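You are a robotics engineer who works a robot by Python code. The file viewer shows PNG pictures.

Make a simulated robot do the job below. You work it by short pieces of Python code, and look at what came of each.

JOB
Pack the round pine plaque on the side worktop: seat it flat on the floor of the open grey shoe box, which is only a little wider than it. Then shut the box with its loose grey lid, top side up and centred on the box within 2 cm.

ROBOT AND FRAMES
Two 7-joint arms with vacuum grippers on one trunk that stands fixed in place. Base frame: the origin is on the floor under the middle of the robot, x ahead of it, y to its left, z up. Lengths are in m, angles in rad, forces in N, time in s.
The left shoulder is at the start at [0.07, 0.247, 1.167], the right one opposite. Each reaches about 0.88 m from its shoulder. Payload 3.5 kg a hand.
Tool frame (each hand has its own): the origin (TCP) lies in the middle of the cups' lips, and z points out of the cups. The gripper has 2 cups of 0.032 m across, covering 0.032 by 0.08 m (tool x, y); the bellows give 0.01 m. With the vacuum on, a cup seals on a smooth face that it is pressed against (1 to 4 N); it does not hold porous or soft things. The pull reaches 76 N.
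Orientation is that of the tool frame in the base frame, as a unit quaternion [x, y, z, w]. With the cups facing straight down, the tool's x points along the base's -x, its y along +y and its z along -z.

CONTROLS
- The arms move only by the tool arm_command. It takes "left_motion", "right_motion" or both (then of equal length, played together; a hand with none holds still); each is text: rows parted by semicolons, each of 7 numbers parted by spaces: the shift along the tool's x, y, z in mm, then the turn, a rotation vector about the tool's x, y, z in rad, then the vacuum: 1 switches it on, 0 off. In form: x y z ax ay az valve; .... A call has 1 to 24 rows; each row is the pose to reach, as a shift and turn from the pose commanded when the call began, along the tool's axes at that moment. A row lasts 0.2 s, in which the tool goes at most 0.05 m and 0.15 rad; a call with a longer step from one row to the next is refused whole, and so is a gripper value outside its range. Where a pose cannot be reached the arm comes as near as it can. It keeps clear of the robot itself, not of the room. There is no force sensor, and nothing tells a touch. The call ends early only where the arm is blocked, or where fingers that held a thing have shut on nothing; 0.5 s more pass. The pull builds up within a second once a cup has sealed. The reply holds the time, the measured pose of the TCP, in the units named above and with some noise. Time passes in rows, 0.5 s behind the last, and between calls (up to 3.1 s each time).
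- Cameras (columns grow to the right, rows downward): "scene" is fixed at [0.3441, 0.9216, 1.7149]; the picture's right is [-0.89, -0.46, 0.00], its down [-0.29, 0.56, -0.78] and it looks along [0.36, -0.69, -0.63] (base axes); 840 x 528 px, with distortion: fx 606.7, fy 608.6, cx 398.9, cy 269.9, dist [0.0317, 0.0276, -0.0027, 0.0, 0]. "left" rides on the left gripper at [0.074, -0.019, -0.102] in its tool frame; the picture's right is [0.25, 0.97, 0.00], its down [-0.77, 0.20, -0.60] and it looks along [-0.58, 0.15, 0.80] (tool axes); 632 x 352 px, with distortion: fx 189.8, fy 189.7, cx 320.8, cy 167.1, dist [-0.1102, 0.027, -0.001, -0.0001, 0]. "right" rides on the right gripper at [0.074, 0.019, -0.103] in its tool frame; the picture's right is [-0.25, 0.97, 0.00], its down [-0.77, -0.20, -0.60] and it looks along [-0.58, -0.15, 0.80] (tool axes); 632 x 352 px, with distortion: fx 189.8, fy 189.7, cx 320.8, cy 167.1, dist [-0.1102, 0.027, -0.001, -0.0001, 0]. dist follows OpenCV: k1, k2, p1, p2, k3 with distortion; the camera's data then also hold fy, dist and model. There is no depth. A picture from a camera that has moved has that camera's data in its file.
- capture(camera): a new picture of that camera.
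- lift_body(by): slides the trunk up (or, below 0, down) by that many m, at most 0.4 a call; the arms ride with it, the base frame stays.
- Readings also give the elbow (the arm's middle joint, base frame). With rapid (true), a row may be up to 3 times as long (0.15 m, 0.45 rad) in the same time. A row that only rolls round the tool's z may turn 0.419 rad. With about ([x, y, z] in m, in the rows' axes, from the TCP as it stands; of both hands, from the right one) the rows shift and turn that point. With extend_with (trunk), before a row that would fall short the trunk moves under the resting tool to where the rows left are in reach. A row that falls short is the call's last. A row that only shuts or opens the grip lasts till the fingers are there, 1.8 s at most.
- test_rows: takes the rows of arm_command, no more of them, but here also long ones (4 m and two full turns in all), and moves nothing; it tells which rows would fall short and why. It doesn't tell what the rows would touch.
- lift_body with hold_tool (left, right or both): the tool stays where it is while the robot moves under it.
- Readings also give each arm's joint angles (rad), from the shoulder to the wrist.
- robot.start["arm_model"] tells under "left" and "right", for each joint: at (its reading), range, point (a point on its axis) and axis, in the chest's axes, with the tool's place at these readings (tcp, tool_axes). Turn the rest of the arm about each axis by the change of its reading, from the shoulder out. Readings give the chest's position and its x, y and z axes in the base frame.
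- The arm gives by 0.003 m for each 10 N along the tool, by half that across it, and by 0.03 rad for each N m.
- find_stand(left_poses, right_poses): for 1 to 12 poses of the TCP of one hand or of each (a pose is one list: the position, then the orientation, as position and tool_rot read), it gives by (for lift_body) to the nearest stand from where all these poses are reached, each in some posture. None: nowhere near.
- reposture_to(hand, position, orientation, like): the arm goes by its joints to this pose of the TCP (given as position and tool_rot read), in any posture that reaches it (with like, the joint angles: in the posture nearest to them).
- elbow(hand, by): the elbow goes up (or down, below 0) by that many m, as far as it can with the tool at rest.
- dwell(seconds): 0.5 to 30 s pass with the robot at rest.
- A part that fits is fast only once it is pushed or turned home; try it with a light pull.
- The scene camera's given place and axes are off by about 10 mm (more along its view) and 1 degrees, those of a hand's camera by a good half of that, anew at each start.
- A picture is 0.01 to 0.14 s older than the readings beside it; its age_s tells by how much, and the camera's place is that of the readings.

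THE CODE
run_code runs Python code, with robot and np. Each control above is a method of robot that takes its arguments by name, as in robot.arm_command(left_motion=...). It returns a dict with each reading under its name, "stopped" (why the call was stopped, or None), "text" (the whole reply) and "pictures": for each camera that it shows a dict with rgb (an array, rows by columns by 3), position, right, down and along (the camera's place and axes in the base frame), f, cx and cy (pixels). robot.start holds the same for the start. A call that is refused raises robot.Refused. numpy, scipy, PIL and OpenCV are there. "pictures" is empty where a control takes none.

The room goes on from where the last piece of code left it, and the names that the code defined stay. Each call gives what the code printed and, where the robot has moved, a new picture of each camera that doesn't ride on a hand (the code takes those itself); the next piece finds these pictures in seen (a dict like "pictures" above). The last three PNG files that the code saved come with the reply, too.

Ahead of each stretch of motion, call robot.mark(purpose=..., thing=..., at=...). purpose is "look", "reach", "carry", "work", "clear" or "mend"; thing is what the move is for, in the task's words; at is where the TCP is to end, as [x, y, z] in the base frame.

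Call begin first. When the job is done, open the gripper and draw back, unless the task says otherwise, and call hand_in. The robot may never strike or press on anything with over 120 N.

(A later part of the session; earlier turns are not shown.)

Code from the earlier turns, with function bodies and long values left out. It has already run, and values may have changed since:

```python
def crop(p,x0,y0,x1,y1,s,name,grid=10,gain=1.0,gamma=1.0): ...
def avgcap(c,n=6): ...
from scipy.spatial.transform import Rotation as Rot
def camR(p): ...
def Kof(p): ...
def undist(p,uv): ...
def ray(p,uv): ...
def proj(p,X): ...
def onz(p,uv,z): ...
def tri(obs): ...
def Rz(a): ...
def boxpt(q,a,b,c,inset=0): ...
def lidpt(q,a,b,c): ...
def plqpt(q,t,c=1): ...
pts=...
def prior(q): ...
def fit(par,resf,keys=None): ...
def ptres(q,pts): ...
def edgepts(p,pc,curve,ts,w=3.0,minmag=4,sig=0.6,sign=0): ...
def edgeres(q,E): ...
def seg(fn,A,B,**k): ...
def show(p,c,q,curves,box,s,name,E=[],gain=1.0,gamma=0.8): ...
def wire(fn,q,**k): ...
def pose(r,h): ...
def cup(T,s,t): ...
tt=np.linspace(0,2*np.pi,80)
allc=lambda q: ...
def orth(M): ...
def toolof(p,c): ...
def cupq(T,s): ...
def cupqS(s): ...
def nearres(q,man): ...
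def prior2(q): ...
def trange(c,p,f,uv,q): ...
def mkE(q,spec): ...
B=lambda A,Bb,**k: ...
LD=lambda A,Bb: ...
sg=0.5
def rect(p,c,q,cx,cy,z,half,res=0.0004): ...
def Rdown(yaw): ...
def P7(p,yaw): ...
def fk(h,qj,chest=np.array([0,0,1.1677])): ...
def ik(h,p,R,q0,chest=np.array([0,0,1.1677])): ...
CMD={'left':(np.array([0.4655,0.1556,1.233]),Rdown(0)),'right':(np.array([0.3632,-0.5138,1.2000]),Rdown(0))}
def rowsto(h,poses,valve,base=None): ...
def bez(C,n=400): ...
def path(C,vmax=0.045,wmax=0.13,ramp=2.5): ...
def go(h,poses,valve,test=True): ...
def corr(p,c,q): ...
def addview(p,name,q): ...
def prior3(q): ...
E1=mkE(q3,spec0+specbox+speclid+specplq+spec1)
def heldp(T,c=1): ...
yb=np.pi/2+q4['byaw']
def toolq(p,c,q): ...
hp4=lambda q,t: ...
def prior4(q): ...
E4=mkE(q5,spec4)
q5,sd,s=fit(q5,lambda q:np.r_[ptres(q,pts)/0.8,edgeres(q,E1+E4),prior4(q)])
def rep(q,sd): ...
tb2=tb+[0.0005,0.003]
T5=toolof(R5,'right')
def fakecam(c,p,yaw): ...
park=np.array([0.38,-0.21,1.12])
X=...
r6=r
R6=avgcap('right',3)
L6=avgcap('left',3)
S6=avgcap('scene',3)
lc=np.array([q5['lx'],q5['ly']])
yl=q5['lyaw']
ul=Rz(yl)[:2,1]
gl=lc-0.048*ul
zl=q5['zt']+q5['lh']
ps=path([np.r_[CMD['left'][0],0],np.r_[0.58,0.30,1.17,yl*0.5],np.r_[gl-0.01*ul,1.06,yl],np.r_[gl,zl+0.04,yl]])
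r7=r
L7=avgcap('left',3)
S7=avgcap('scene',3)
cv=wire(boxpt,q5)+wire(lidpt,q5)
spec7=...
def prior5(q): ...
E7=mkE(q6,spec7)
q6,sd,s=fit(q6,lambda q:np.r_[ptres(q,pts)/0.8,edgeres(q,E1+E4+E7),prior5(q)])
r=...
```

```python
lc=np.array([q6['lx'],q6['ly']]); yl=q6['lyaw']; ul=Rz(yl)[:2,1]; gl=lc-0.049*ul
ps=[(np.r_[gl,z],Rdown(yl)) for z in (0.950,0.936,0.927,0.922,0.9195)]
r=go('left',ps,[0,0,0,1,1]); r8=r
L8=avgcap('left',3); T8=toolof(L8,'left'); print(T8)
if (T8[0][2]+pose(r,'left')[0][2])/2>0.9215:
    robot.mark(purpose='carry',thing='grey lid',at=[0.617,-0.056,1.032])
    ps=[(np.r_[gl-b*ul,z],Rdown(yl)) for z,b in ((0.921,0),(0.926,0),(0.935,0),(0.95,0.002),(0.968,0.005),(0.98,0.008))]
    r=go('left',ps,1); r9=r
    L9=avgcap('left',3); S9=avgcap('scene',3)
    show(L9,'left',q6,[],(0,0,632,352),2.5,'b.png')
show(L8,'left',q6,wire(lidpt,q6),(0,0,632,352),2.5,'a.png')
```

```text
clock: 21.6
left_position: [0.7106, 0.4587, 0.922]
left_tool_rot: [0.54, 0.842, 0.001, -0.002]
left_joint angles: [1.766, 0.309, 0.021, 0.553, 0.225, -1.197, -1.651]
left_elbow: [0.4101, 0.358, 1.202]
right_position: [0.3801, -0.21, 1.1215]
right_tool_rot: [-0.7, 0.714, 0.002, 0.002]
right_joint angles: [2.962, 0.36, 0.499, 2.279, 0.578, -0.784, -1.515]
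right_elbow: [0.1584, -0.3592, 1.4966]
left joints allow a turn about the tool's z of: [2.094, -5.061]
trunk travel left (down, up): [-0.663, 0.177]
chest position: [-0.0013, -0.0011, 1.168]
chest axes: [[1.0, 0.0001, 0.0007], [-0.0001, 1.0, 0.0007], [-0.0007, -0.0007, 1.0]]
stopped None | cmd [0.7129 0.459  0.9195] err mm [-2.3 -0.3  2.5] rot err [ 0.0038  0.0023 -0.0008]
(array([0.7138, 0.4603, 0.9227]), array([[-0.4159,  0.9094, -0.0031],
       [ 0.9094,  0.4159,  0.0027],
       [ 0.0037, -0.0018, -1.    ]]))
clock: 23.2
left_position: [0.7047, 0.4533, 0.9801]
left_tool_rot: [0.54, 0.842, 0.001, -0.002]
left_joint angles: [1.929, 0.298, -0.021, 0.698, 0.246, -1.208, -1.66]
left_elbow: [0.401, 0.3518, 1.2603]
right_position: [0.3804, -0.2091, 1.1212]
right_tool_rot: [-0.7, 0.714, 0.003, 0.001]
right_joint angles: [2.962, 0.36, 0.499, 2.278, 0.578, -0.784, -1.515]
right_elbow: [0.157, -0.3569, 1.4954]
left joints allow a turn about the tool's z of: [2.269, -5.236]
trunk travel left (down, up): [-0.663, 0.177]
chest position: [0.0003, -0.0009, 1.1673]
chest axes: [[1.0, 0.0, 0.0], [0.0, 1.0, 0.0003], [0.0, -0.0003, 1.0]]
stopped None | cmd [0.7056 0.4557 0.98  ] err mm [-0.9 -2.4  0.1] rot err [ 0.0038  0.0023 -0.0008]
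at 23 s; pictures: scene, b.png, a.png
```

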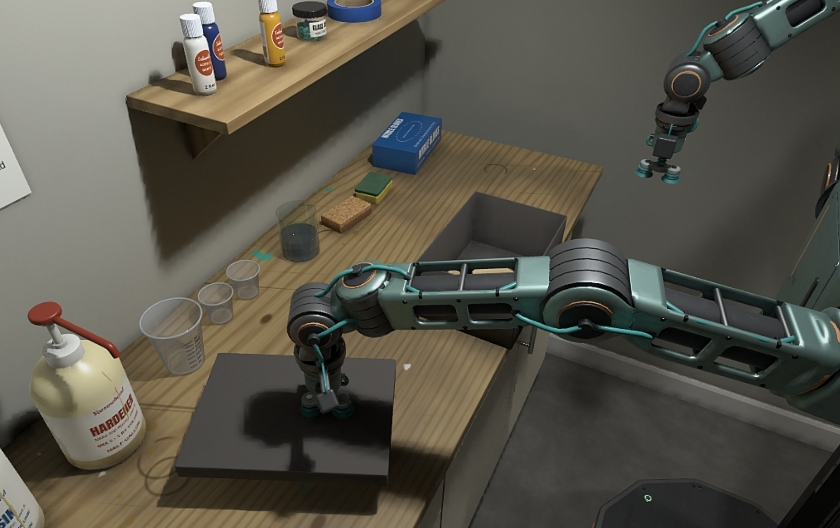

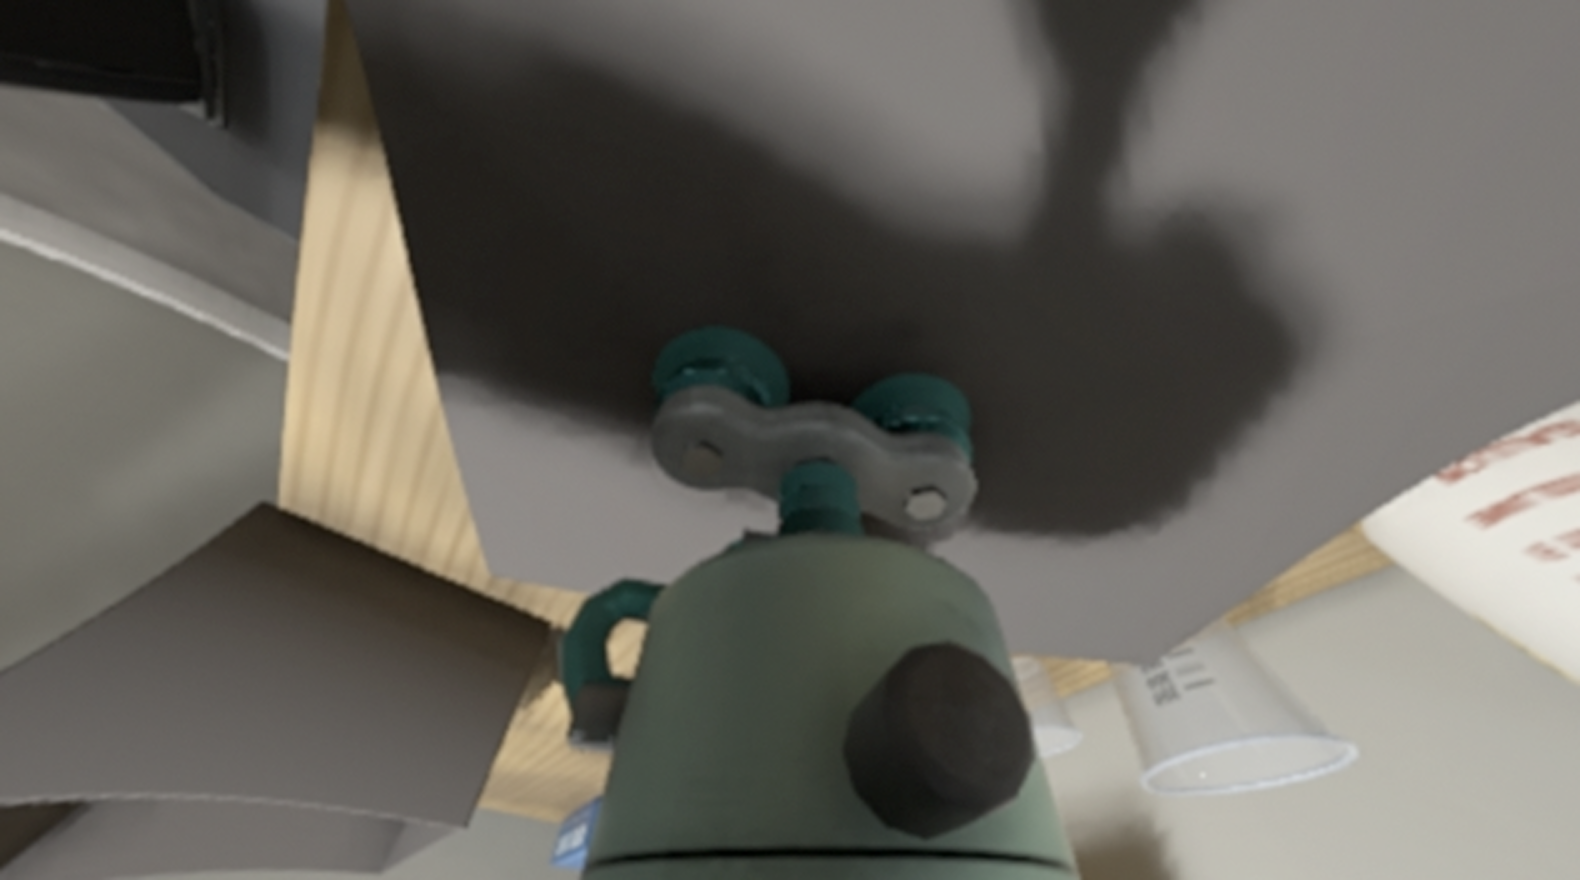

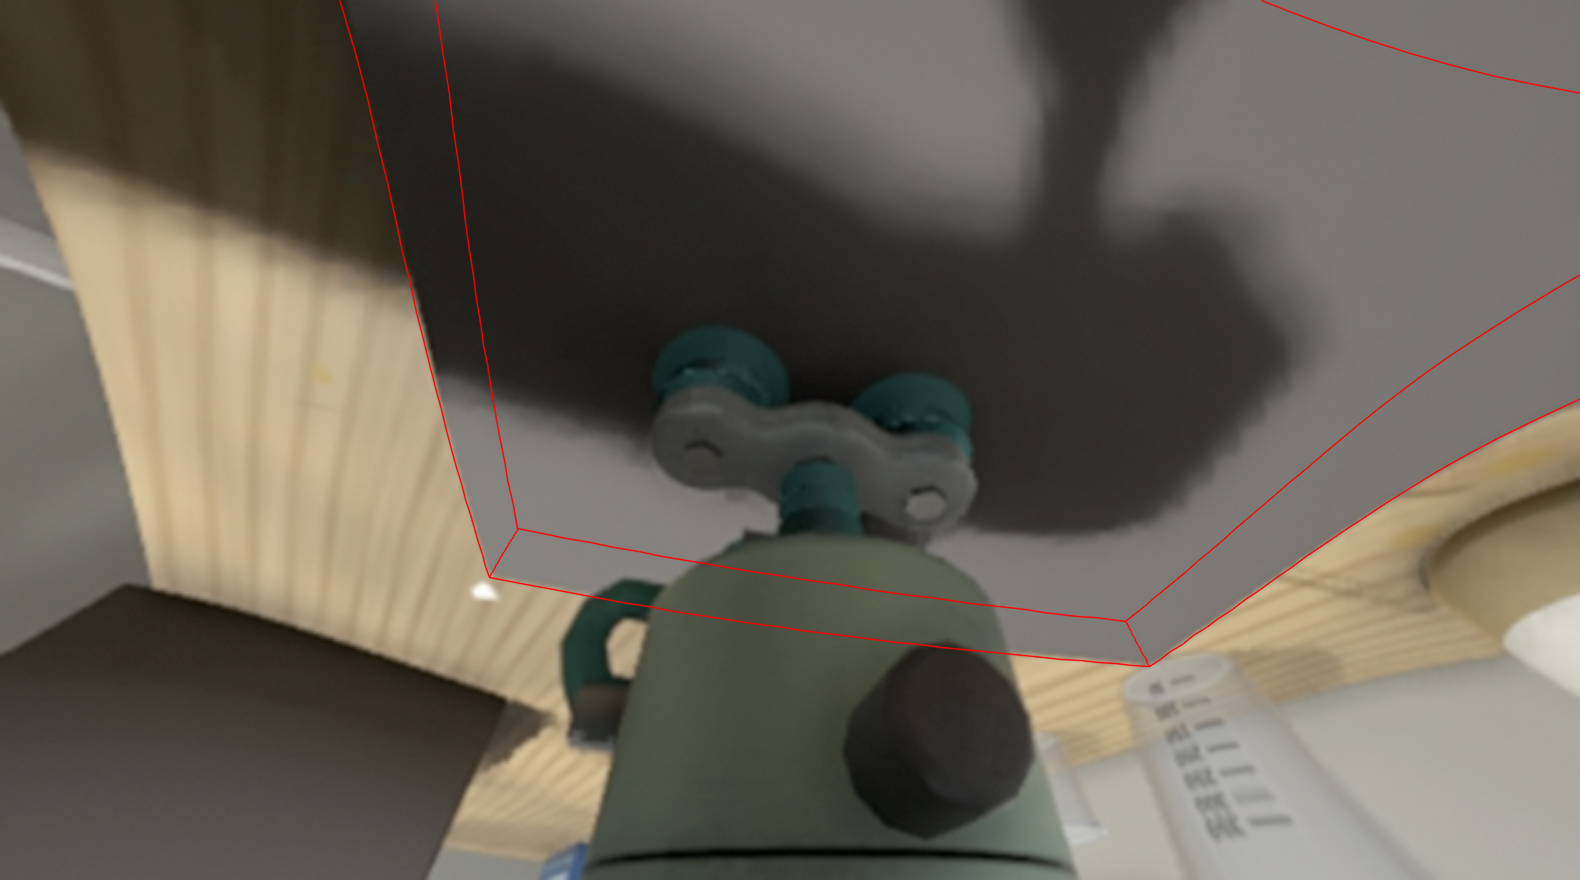

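```python
q7=dict(q6); addview(L8,'L8',q7); addview(L9,'L9',q7)
FL=np.diag([-1.,1,-1])
def hlid(pv):
    def fn(q,a,b,c):
        a,b,c=np.broadcast_arrays(np.atleast_1d(a),b,c); T=toolq(pv,'left',q)
        X=np.c_[a*q['lw']/2,b*q['ll']/2,(c-1)*q['lh']]@FL.T@Rot.from_rotvec([q['ga'],q['gb'],q['gc']]).as_matrix().T+[q['gx'],q['gy'],q['gz']]
        return X@T[1].T+T[0]
    return fn
q7.update(gx=0.0,gy=0.049,gz=-0.001,ga=0.0,gb=0.0,gc=0.0)
def lidspec(p,fn,sg=0.5): return [('left',p,seg(fn,(1,-1,1),(-1,-1,1)),(0.03,0.7),12,sg,dict(w=3)),('left',p,seg(fn,(1,-1,1),(1,1,1)),(0.015,0.1),4,sg,dict(w=3)),('left',p,seg(fn,(1,-1,1),(1,1,1)),(0.78,0.92),5,sg,dict(w=3)),('left',p,seg(fn,(1,1,1),(-1,1,1)),(0.15,0.9),14,sg,dict(w=3))]
h9=hlid(L9)
spec9=lidspec(L8,lidpt)+lidspec(L9,h9)+[('scene',S9,seg(h9,(1,1,1),(1,-1,1)),(0.03,0.38),6,sg),('scene',S9,seg(h9,(1,1,1),(1,-1,1)),(0.78,0.97),4,sg),('scene',S9,seg(h9,(1,1,1),(-1,1,1)),(0.03,0.85),10,sg),('scene',S9,seg(h9,(-1,1,1),(-1,-1,1)),(0.03,0.97),10,sg),('scene',S9,seg(h9,(1,-1,1),(-1,-1,1)),(0.03,0.4),5,1.0),
('left',L9,B((1,1,0),(-1,1,0)),(0.05,0.85),8,sg,dict(w=3)),('left',L9,B((-1,1,0),(-1,1,1)),(0.05,0.5),6,sg,dict(w=3)),('left',L9,B((1,1,0),(1,1,1)),(0.5,0.95),6,sg,dict(w=3))]
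def prior6(q): return np.r_[prior5(q),(toolq(L8,'left',q)[0]-pose(r8,'left')[0])/0.001,(toolq(L9,'left',q)[0]-pose(r9,'left')[0])/0.001,q['ga']/0.01,q['gb']/0.01]
E9=mkE(q7,spec9)
q7,sd,s=fit(q7,lambda q:np.r_[ptres(q,pts)/0.8,edgeres(q,E1+E4+E7+E9),prior6(q)])
rep(q7,sd)
for e in E9:
    if len(e[3]): r=edgeres(q7,[e])*e[5]; print(e[0],len(r),r.mean().round(2),r.std().round(2))
goff=np.array([q7['gx'],q7['gy'],0]); yp=q7['byaw']+q7['gc']; tp=(np.array([q7['bx'],q7['by'],0])-Rdown(yp)@goff)[:2]; zr=q7['zt']+q7['bh']; print(tp,yp,zr)
ps=path([np.r_[CMD['left'][0],yl],[0.69,0.448,1.11,yl+0.1],[0.65,0.30,1.13,-0.5],np.r_[tp,1.14,yp],np.r_[tp,zr+q7['lh']+0.012,yp]],vmax=0.04,wmax=0.12)
for p,R in ps:
    C=np.array([[a*0.105,b*0.146,0] for a in(-1,1) for b in(-1,1)])+goff; C=C@R.T+p; print(p,'ymin',C[:,1].min().round(3),'xmax',C[:,0].max().round(3),'under',round(p[2]-0.024-zr,3))
print(len(ps),robot.test_rows(left_motion=rowsto('left',ps+[(np.r_[tp,1.028],Rdown(yp))],1))['text'])
```

```text
{'zt': (0.9004, 0.0008), 'bx': (0.6178, 0.0004), 'by': (-0.0073, 0.0005), 'byaw': (-0.0177, 0.0015), 'bw': (0.1988, 0.0003), 'bl': (0.2792, 0.0007), 'bh': (0.1285, 0.0006), 'lx': (0.7572, 0.0006), 'ly': (0.4789, 0.0006), 'lyaw': (-1.1397, 0.0015), 'lw': (0.2108, 0.0005), 'll': (0.2915, 0.0007), 'lh': (0.0232, 0.0006), 'px': (0.7807, 0.0008), 'py': (-0.4356, 0.0008), 'pr': (0.0898, 0.0002), 'ph': (0.0151, 0.0008), 'scene0': (-0.0003, 0.0016), 'scene1': (-0.0019, 0.0013), 'scene2': (0.007, 0.0014), 'scene3': (-0.0025, 0.0011), 'scene4': (0.0029, 0.0014), 'scene5': (-0.0009, 0.0011), 'left0': (-0.0021, 0.0002), 'left1': (0.0028, 0.0004), 'left2': (0.0083, 0.0006), 'left3': (0.0002, 0.0013), 'left4': (-0.0114, 0.0013), 'left5': (-0.0016, 0.0012), 'right0': (0.0037, 0.0003), 'right1': (0.0022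, 0.0004), 'right2': (-0.0085, 0.0006), 'right3': (-0.0096, 0.0018), 'right4': (-0.0074, 0.0019), 'right5': (0.0135, 0.0016), 'cr': (0.0162, 0.0001), 'cz': (-0.0002, 0.0005), 'hx': (-0.0576, 0.0005), 'hy': (0.0007, 0.0004), 'hz': (-0.0001, 0.0007), 'ha': (0.0043, 0.005), 'hb': (0.0012, 0.006), 'wt': (0.0026, 0.0004), 'gx': (0.0002, 0.0006), 'gy': (0.0492, 0.0004), 'gz': (-0.0015, 0.0007), 'ga': (0.0014, 0.0022), 'gb': (-0.0024, 0.0021), 'gc': (0.004, 0.0025)}
left 10 0.03 0.16
left 4 -0.02 0.13
left 5 0.13 0.22
left 11 0.02 0.21
left 12 -0.05 0.22
left 4 0.0 0.16
left 5 -0.39 0.54
left 11 -0.0 0.42
scene 6 -0.15 0.14
scene 4 0.08 0.18
scene 10 -0.22 0.96
scene 9 -0.06 0.29
scene 5 1.19 0.48
left 8 -0.04 0.12
left 6 -0.05 0.08
left 6 -0.07 0.19
[ 0.6173 -0.0565] -0.013683110015787812 1.028824044119753
[0.704  0.4544 0.9926] ymin 0.318 xmax 0.925 under -0.06
[0.6993 0.4468 1.0197] ymin 0.309 xmax 0.921 under -0.033
[0.6913 0.4249 1.0516] ymin 0.284 xmax 0.912 under -0.001
[0.6828 0.3935 1.0743] ymin 0.251 xmax 0.901 under 0.022
[0.6748 0.3579 1.0899] ymin 0.215 xmax 0.888 under 0.037
[0.6675 0.3203 1.1007] ymin 0.178 xmax 0.874 under 0.048
[0.6607 0.2818 1.1082] ymin 0.142 xmax 0.86 under 0.055
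[0.6544 0.2429 1.1133] ymin 0.106 xmax 0.845 under 0.06
[0.6485 0.2037 1.1164] ymin 0.07 xmax 0.829 under 0.064
[0.643  0.1643 1.1179] ymin 0.035 xmax 0.813 under 0.065
[0.6378 0.1249 1.1178] ymin 0.001 xmax 0.797 under 0.065
[0.6328 0.0855 1.116 ] ymin -0.033 xmax 0.781 under 0.063
[0.6282 0.0462 1.1121] ymin -0.067 xmax 0.765 under 0.059
[0.6238 0.0072 1.1053] ymin -0.1 xmax 0.749 under 0.052
[ 0.6199 -0.0304  1.0932] ymin -0.132 xmax 0.735 under 0.04
[ 0.6177 -0.0528  1.0761] ymin -0.152 xmax 0.726 under 0.023
[ 0.6173 -0.0565  1.0641] ymin -0.155 xmax 0.725 under 0.011
17 left hand would fall short: row 15, 16, 17, 18 (row 15: the arm would meet the robot's body; short by 0.006 m and 0.017 rad; the last pose is in reach with the trunk moved by 0.05 m; with extend_with the robot looks for a place from which the rows are in reach)
at 23 s; pictures: scene
```

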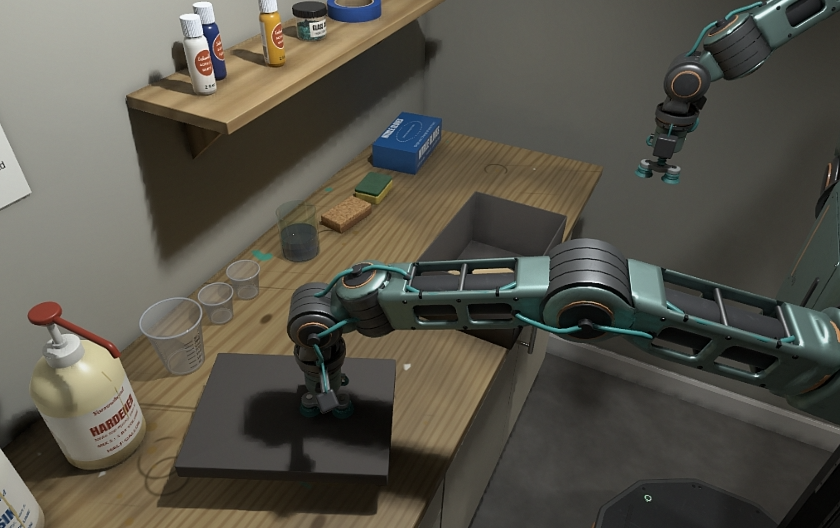

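```python
yp2=yp-np.pi; tp2=(np.array([q7['bx'],q7['by'],0])-Rdown(yp2)@goff)[:2]; zh=zr+q7['lh']+0.012
A=path([np.r_[CMD['left'][0],yl],[0.69,0.448,1.10,yl+0.1],[0.65,0.30,1.10,-0.5],np.r_[tp,1.08,yp],np.r_[tp,zh,yp]],vmax=0.04,wmax=0.12)
print(len(A),robot.test_rows(left_motion=rowsto('left',A+[(np.r_[tp,1.028],Rdown(yp))],1))['text'])
Bp=path([np.r_[CMD['left'][0],yl],[0.69,0.448,1.11,yl-0.2],[0.65,0.33,1.13,-2.1],np.r_[tp2,1.12,yp2],np.r_[tp2,zh,yp2]],vmax=0.04,wmax=0.135)
print(tp2,len(Bp),robot.test_rows(left_motion=rowsto('left',Bp+[(np.r_[tp2,1.028],Rdown(yp2)),(np.r_[tp2,1.08],Rdown(yp2)),(np.r_[0.5,0.17,1.17],Rdown(yp2+0.4))],1))['text'])
for p,R in Bp:
    C=np.array([[a*0.105,b*0.146,0] for a in(-1,1) for b in(-1,1)])+goff; C=C@R.T+p; print(p,'ymin',C[:,1].min().round(3),'xmax',C[:,0].max().round(3),'under',round(p[2]-0.024-zr,3))
```

```text
17 left hand would fall short: row 16, 17 (row 16: the arm would meet the robot's body; short by 0.008 m and 0.017 rad; the last pose is in reach with the trunk moved by 0.05 m; with extend_with the robot looks for a place from which the rows are in reach)
[0.6184 0.0419] 18 every row is in reach
[0.704  0.4545 0.9922] ymin 0.32 xmax 0.925 under -0.061
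[0.6995 0.4484 1.0189] ymin 0.317 xmax 0.919 under -0.034
[0.6919 0.432  1.0491] ymin 0.309 xmax 0.905 under -0.004
[0.685  0.4118 1.0685] ymin 0.299 xmax 0.888 under 0.016
[0.6785 0.3895 1.0821] ymin 0.276 xmax 0.878 under 0.029
[0.6723 0.3655 1.092 ] ymin 0.228 xmax 0.883 under 0.039
[0.6664 0.3402 1.0993] ymin 0.181 xmax 0.884 under 0.047
[0.6607 0.3137 1.1046] ymin 0.136 xmax 0.882 under 0.052
[0.6553 0.2862 1.1082] ymin 0.093 xmax 0.876 under 0.055
[0.65   0.2577 1.1103] ymin 0.052 xmax 0.867 under 0.058
[0.6449 0.2284 1.1111] ymin 0.014 xmax 0.854 under 0.058
[0.6399 0.1983 1.1107] ymin -0.022 xmax 0.838 under 0.058
[0.6351 0.1673 1.1088] ymin -0.054 xmax 0.819 under 0.056
[0.6305 0.1356 1.1053] ymin -0.084 xmax 0.796 under 0.052
[0.626  0.1031 1.0995] ymin -0.11 xmax 0.771 under 0.047
[0.6216 0.0696 1.0896] ymin -0.134 xmax 0.744 under 0.037
[0.6189 0.0466 1.0752] ymin -0.149 xmax 0.725 under 0.022
[0.6184 0.0419 1.0641] ymin -0.155 xmax 0.725 under 0.011
at 23 s; pictures: scene
```

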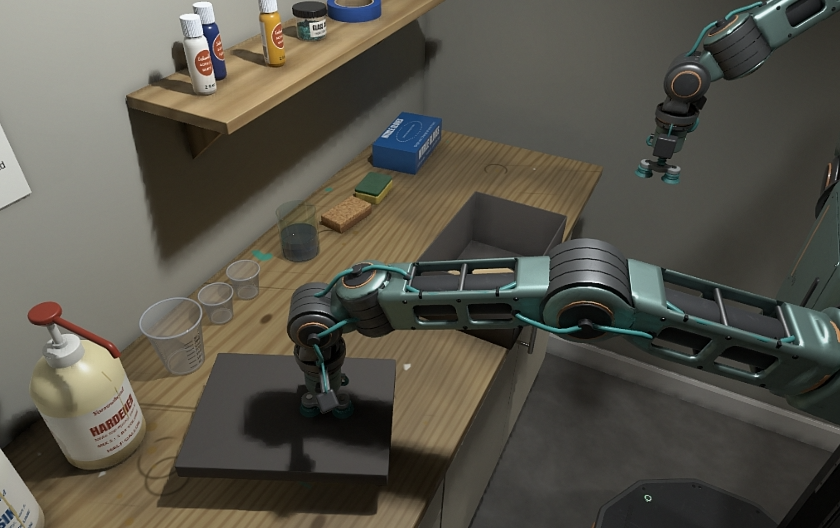

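```python
robot.mark(purpose='carry',thing='grey lid',at=[float(tp2[0]),float(tp2[1]),1.032])
r=go('left',Bp,1); r10=r
L10=avgcap('left',3); S10=avgcap('scene',3); R10=avgcap('right',3)
q8=dict(q7); addview(L10,'L10',q8); addview(R10,'R10',q8); h10=hlid(L10); print(toolof(L10,'left'))
cv=wire(boxpt,q8)+wire(h10,q8)
show(R10,'right',q8,cv,(110,120,300,310),6,'a.png'); show(L10,'left',q8,wire(h10,q8),(0,0,632,352),2.5,'b.png'); show(S10,'scene',q8,cv,(400,150,600,360),5,'c.png',gain=1.4,gamma=0.7)
```

```text
clock: 27.2
left_position: [0.6175, 0.0403, 1.0612]
left_tool_rot: [1.0, -0.008, -0.001, -0.002]
left_joint angles: [2.372, -0.312, 0.119, 1.271, -0.267, -1.047, -2.62]
left_elbow: [0.3322, 0.1309, 1.3896]
right_position: [0.3807, -0.2088, 1.1212]
right_tool_rot: [-0.7, 0.714, 0.003, 0.001]
right_joint angles: [2.962, 0.36, 0.499, 2.278, 0.578, -0.785, -1.515]
right_elbow: [0.157, -0.3569, 1.4954]
left joints allow a turn about the tool's z of: [0.0, -6.283]
trunk travel left (down, up): [-0.663, 0.177]
chest position: [0.0006, -0.0006, 1.167]
chest axes: [[1.0, 0.0001, -0.0003], [-0.0001, 1.0, 0.0], [0.0003, 0.0, 1.0]]
stopped None | cmd [0.6184 0.0419 1.0641] err mm [-0.9 -1.6 -2.9] rot err [ 0.004   0.002  -0.0023]
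(array([0.6175, 0.0422, 1.064 ]), array([[ 0.9999, -0.0169, -0.0012],
       [-0.0169, -0.9998,  0.0068],
       [-0.0013, -0.0068, -1.    ]]))
at 27 s; pictures: scene, a.png, b.png, c.png
```

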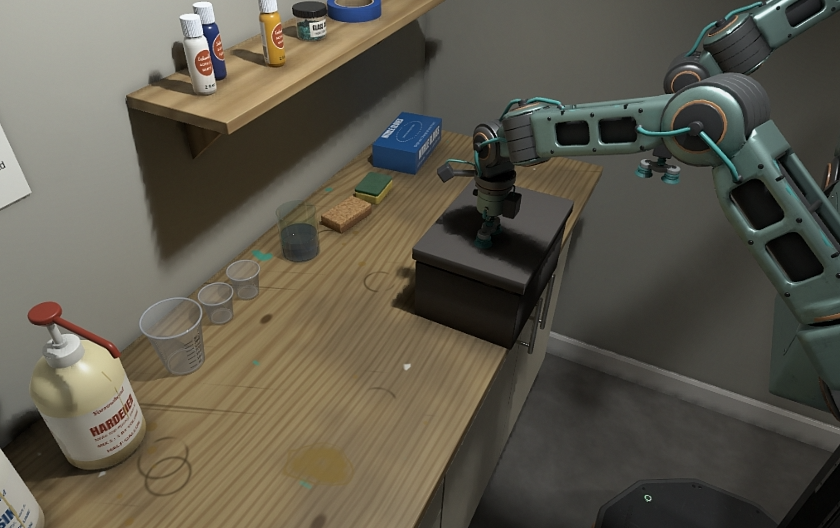

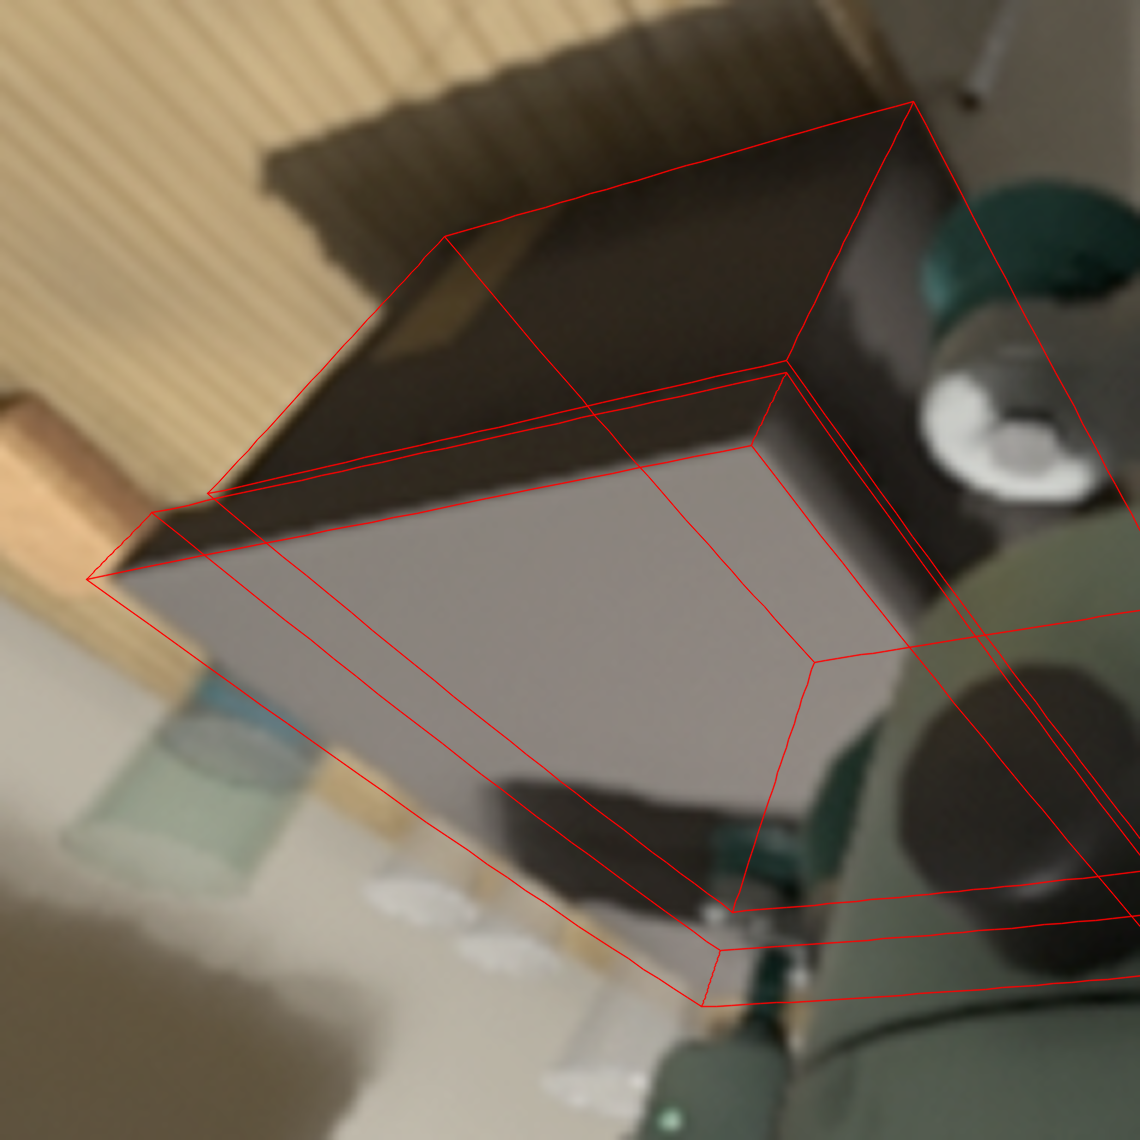

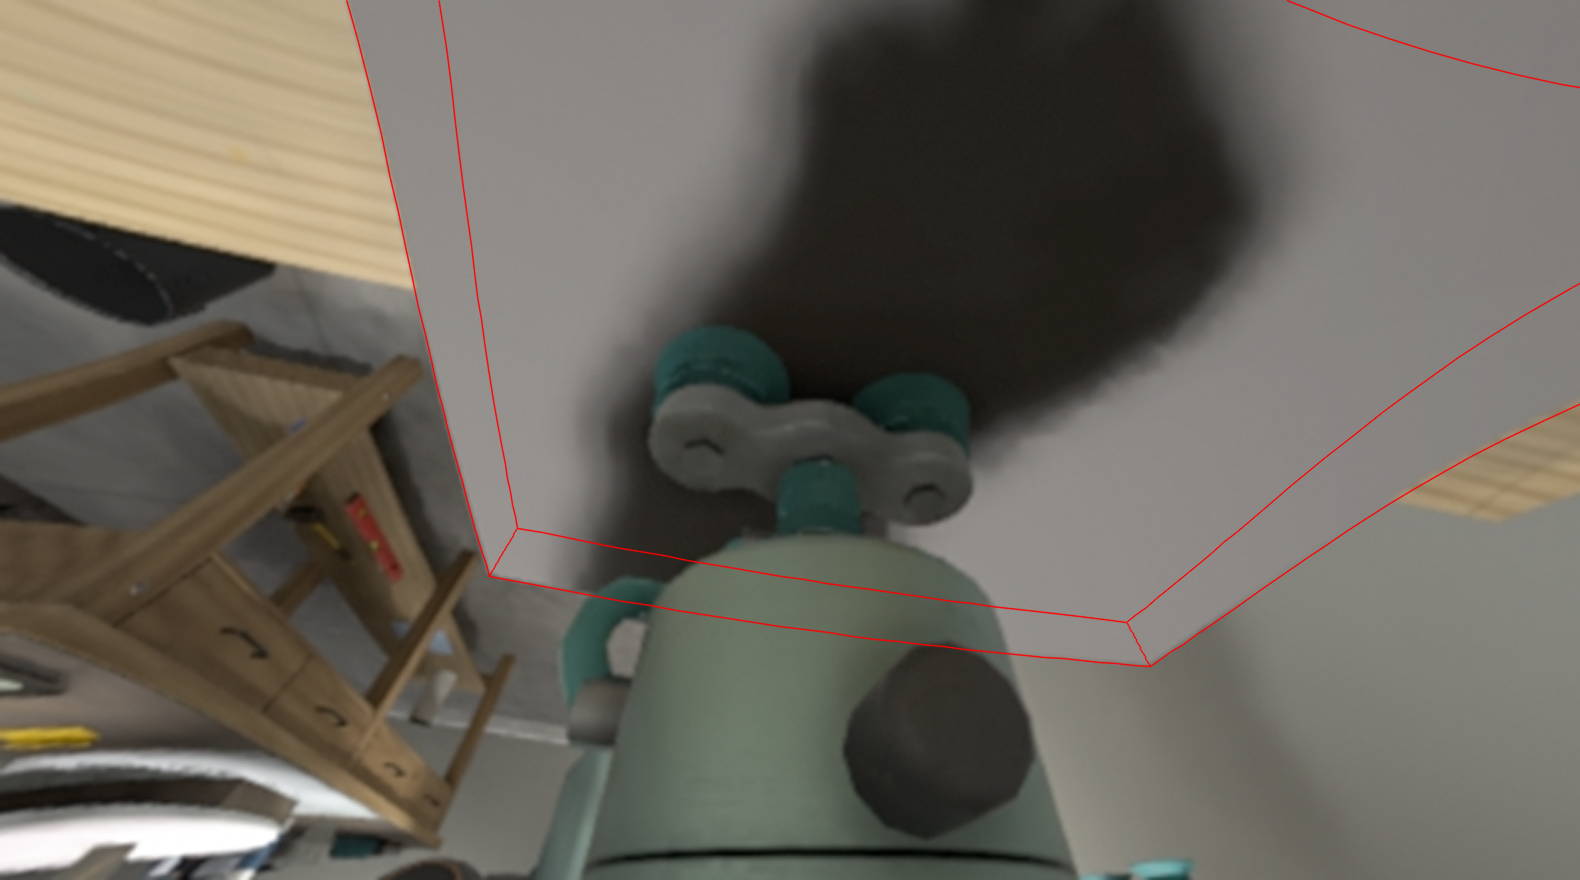

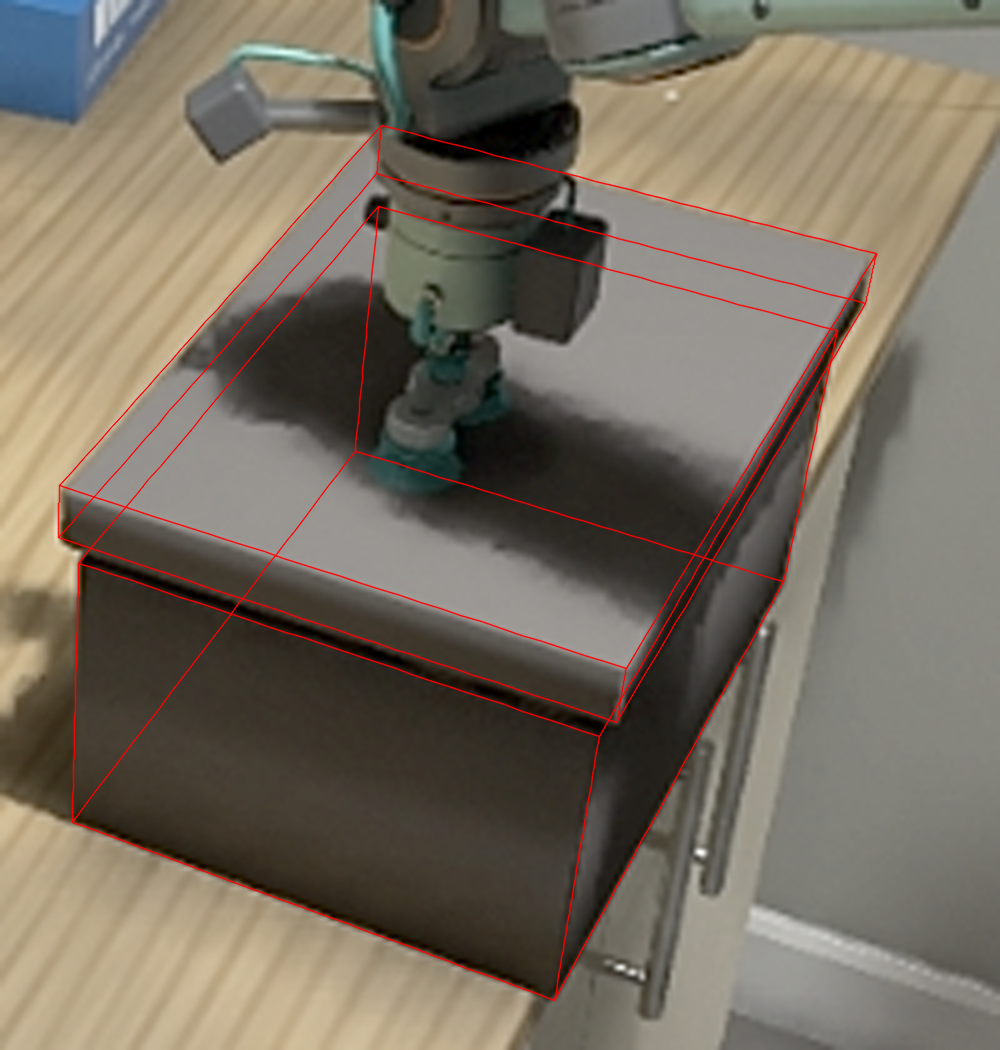

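```python
H=lambda A,Bb:seg(h10,A,Bb)
spec10=lidspec(L10,h10)[:1]+[('left',L10,H((1,1,1),(-1,1,1)),(0.78,0.9),5,sg)]+[
('scene',S10,H((-1,-1,1),(-1,1,1)),(0.03,0.85),12,sg),('scene',S10,H((-1,1,1),(1,1,1)),(0.48,0.97),8,sg),('scene',S10,H((-1,-1,1),(1,-1,1)),(0.03,0.97),10,1.0),
('scene',S10,H((-1,-1,0),(1,-1,0)),(0.1,0.95),10,1.0,dict(w=1.5)),('scene',S10,H((-1,-1,0),(-1,-1,1)),(0.25,0.75),3,sg),('scene',S10,H((1,1,0),(1,1,1)),(0.25,0.75),3,sg),('scene',S10,H((1,-1,1),(1,1,1)),(0.55,0.95),6,1.0),
('right',R10,H((-1,1,1),(1,1,1)),(0.05,0.95),10,sg,dict(w=3)),('right',R10,H((-1,1,1),(-1,-1,1)),(0.02,0.1),4,sg,dict(w=3.5)),('right',R10,H((-1,1,1),(-1,-1,1)),(0.3,0.4),4,sg,dict(w=3.5)),('right',R10,H((-1,1,0),(-1,1,1)),(0.25,0.75),3,sg,dict(w=3.5)),
('right',R10,B((1,-1,0),(1,-1,1)),(0.4,0.88),6,sg,dict(w=3.5)),('right',R10,H((1,1,1),(1,-1,1)),(0.03,0.2),5,1.0,dict(w=3.5))]
def same(pa,pb,q):
    a,b=corr(pa,'right',q),corr(pb,'right',q); return np.r_[(a['position']-b['position'])/0.0005,Rot.from_matrix(camR(a)@camR(b).T).as_rotvec()/0.0015]
def prior7(q):
    T=toolq(L10,'left',q); return np.r_[prior6(q),(T[0]-pose(r10,'left')[0])/0.001,Rot.from_matrix(T[1]@pose(r10,'left')[1].T).as_rotvec()/0.0015,same(R6,R10,q)]
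E10=mkE(q8,spec10)
q8,sd,s=fit(q8,lambda q:np.r_[ptres(q,pts)/0.8,edgeres(q,E1+E4+E7+E9+E10),prior7(q)])
rep(q8,sd)
for e in E10:
    if len(e[3]): r=edgeres(q8,[e])*e[5]; print(e[0],len(r),r.mean().round(2),r.std().round(2))
inbox=lambda X,q:(X-[q['bx'],q['by'],q['zt']+q['bh']])@Rz(q['byaw'])
C=inbox(np.vstack([h10(q8,a,b,0) for a in(-1,1) for b in(-1,1)]),q8); print(C*1000,C.mean(0)*1000,'\noverhang',(np.abs(C[:,:2])-[q8['bw']/2,q8['bl']/2])*1000)
cv=wire(boxpt,q8)+wire(h10,q8)
show(R10,'right',q8,cv,(110,120,300,310),6,'a.png',E10); show(S10,'scene',q8,[],(400,150,600,360),5,'c.png',E10,gain=1.4,gamma=0.7)
```

```text
{'zt': (0.9001, 0.0008), 'bx': (0.6178, 0.0004), 'by': (-0.0075, 0.0004), 'byaw': (-0.0179, 0.0015), 'bw': (0.1989, 0.0003), 'bl': (0.2792, 0.0006), 'bh': (0.1285, 0.0006), 'lx': (0.7571, 0.0005), 'ly': (0.479, 0.0005), 'lyaw': (-1.1395, 0.0015), 'lw': (0.2107, 0.0004), 'll': (0.2913, 0.0005), 'lh': (0.0236, 0.0005), 'px': (0.7806, 0.0008), 'py': (-0.4358, 0.0007), 'pr': (0.0898, 0.0002), 'ph': (0.015, 0.0008), 'scene0': (-0.0005, 0.0014), 'scene1': (-0.0022, 0.0012), 'scene2': (0.0072, 0.0013), 'scene3': (-0.0029, 0.001), 'scene4': (0.0032, 0.0013), 'scene5': (-0.0011, 0.001), 'left0': (-0.0022, 0.0002), 'left1': (0.0028, 0.0003), 'left2': (0.0083, 0.0005), 'left3': (0.0004, 0.0013), 'left4': (-0.0108, 0.0012), 'left5': (-0.0017, 0.0011), 'right0': (0.0039, 0.0003), 'right1': (0.0023, 0.0004), 'right2': (-0.0085, 0.0006), 'right3': (-0.0091, 0.0017), 'right4': (-0.0091, 0.0018), 'right5': (0.0143, 0.0015), 'cr': (0.0162, 0.0001), 'cz': (-0.0002, 0.0005), 'hx': (-0.0576, 0.0005), 'hy': (0.0006, 0.0004), 'hz': (-0.0001, 0.0007), 'ha': (0.0047, 0.005), 'hb': (0.0013, 0.006), 'wt': (0.0025, 0.0004), 'gx': (0.0, 0.0005), 'gy': (0.0488, 0.0003), 'gz': (-0.0014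, 0.0006), 'ga': (-0.0008, 0.0014), 'gb': (-0.0025, 0.0016), 'gc': (0.0009, 0.0017)}
left 12 -0.1 0.1
scene 12 0.02 0.13
scene 8 0.01 0.13
scene 10 -0.07 0.11
scene 10 -0.11 0.08
scene 3 -0.17 0.12
scene 3 0.18 0.05
scene 6 -0.32 0.4
right 10 0.18 0.39
right 4 -0.16 0.19
right 4 -0.08 0.11
right 3 0.45 0.11
right 6 0.11 0.15
right 5 -0.1 0.08
[[ 103.9505  146.0175   11.3778]
 [ 104.2841 -145.316    10.0654]
 [-106.7184  145.7726   12.191 ]
 [-106.3848 -145.561    10.8786]] [-1.2171  0.2283 11.1282] 
overhang [[4.5238 6.4238]
 [4.8574 5.7224]
 [7.2917 6.1789]
 [6.9581 5.9673]]
at 27 s; pictures: a.png, c.png
```

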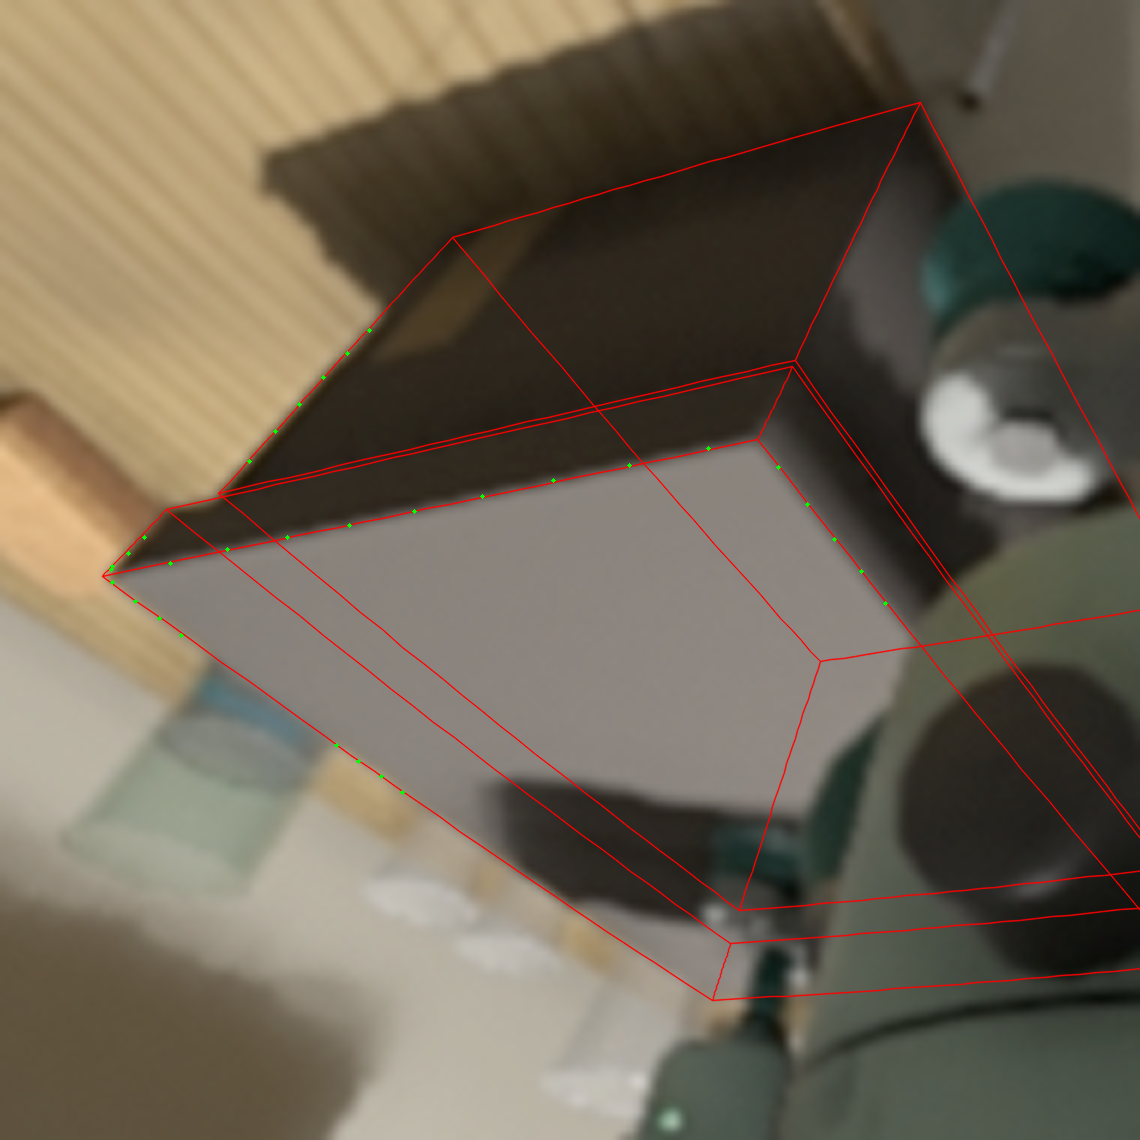

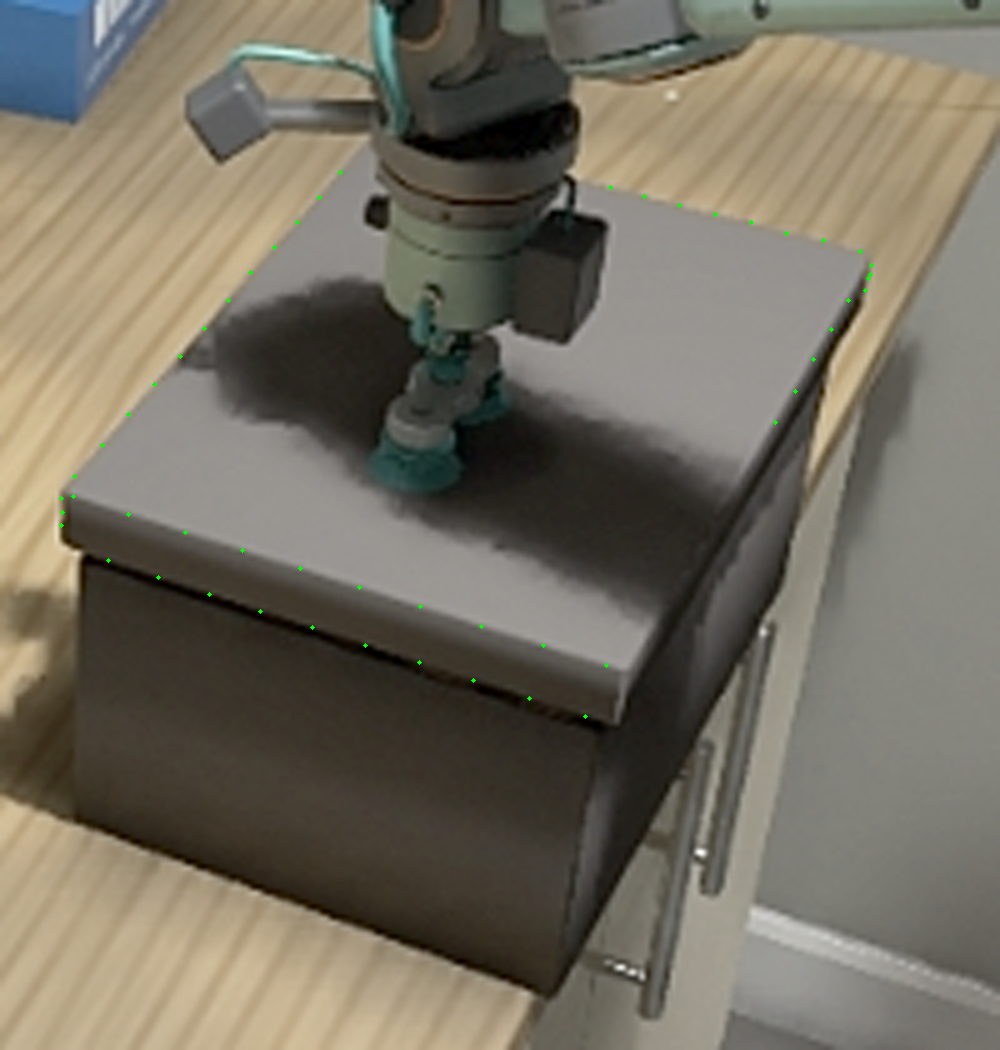

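```python
tp3=tp2+[0.0011,-0.0002]; Rp=Rot.from_rotvec([-0.003,-0.002,0]).as_matrix()@Rdown(yp2)
r=go('left',[(np.r_[tp3,z],Rp) for z in (1.060,1.055,1.0505,1.046)],1); r11=r
L11=avgcap('left',1); T11=toolof(L11,'left'); zz=(T11[0][2]+pose(r,'left')[0][2])/2; tilt=np.hypot(*T11[1][:2,2]); print(zz,tilt)
if zz<1.0482 and tilt<0.012:
    r=go('left',[(np.r_[tp3,z],Rp) for z in (1.041,1.036,1.032,1.0285)],1); r12=r
L12=avgcap('left',3); S12=avgcap('scene',3); R12=avgcap('right',3); print(toolof(L12,'left'))
show(R12,'right',q8,[],(110,120,300,310),6,'a.png'); show(S12,'scene',q8,wire(boxpt,q8),(400,150,600,360),5,'c.png',gain=1.4,gamma=0.7)
```

```text
clock: 28.4
left_position: [0.6191, 0.0396, 1.0452]
left_tool_rot: [1.0, -0.008, 0.002, 0.001]
left_joint angles: [2.346, -0.319, 0.11, 1.281, -0.267, -1.007, -2.623]
left_elbow: [0.3334, 0.1315, 1.3842]
right_position: [0.3804, -0.2089, 1.1212]
right_tool_rot: [-0.7, 0.714, 0.003, 0.001]
right_joint angles: [2.962, 0.36, 0.499, 2.278, 0.578, -0.785, -1.515]
right_elbow: [0.157, -0.3569, 1.4954]
left joints allow a turn about the tool's z of: [0.0, -6.283]
trunk travel left (down, up): [-0.663, 0.177]
chest position: [0.0003, -0.0007, 1.167]
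chest axes: [[1.0, 0.0, 0.0], [0.0, 1.0, 0.0002], [0.0, -0.0002, 1.0]]
stopped None | cmd [0.6195 0.0417 1.046 ] err mm [-0.4 -2.1 -0.8] rot err [ 0.001  -0.002  -0.0023]
1.045443112413762 0.0029339872439787342
clock: 29.4
left_position: [0.62, 0.0405, 1.0327]
left_tool_rot: [1.0, -0.008, 0.003, 0.0]
left_joint angles: [2.323, -0.305, 0.152, 1.29, -0.164, -0.984, -2.693]
left_elbow: [0.3404, 0.1344, 1.376]
right_position: [0.3799, -0.2102, 1.1223]
right_tool_rot: [-0.7, 0.714, 0.002, 0.002]
right_joint angles: [2.962, 0.36, 0.499, 2.278, 0.578, -0.784, -1.515]
right_elbow: [0.1588, -0.3599, 1.4973]
left joints allow a turn about the tool's z of: [0.0, -6.283]
trunk travel left (down, up): [-0.663, 0.177]
chest position: [-0.0008, -0.0002, 1.168]
chest axes: [[1.0, -0.0001, 0.0007], [0.0001, 1.0, 0.0004], [-0.0007, -0.0004, 1.0]]
stopped None | cmd [0.6195 0.0417 1.0285] err mm [ 0.5 -1.2  4.2] rot err [ 0.003  -0.004  -0.0023]
(array([0.6208, 0.0426, 1.0331]), array([[ 0.9998, -0.0171,  0.0061],
       [-0.0171, -0.9999,  0.0001],
       [ 0.0061, -0.0002, -1.    ]]))
at 29 s; pictures: scene, a.png, c.png
```

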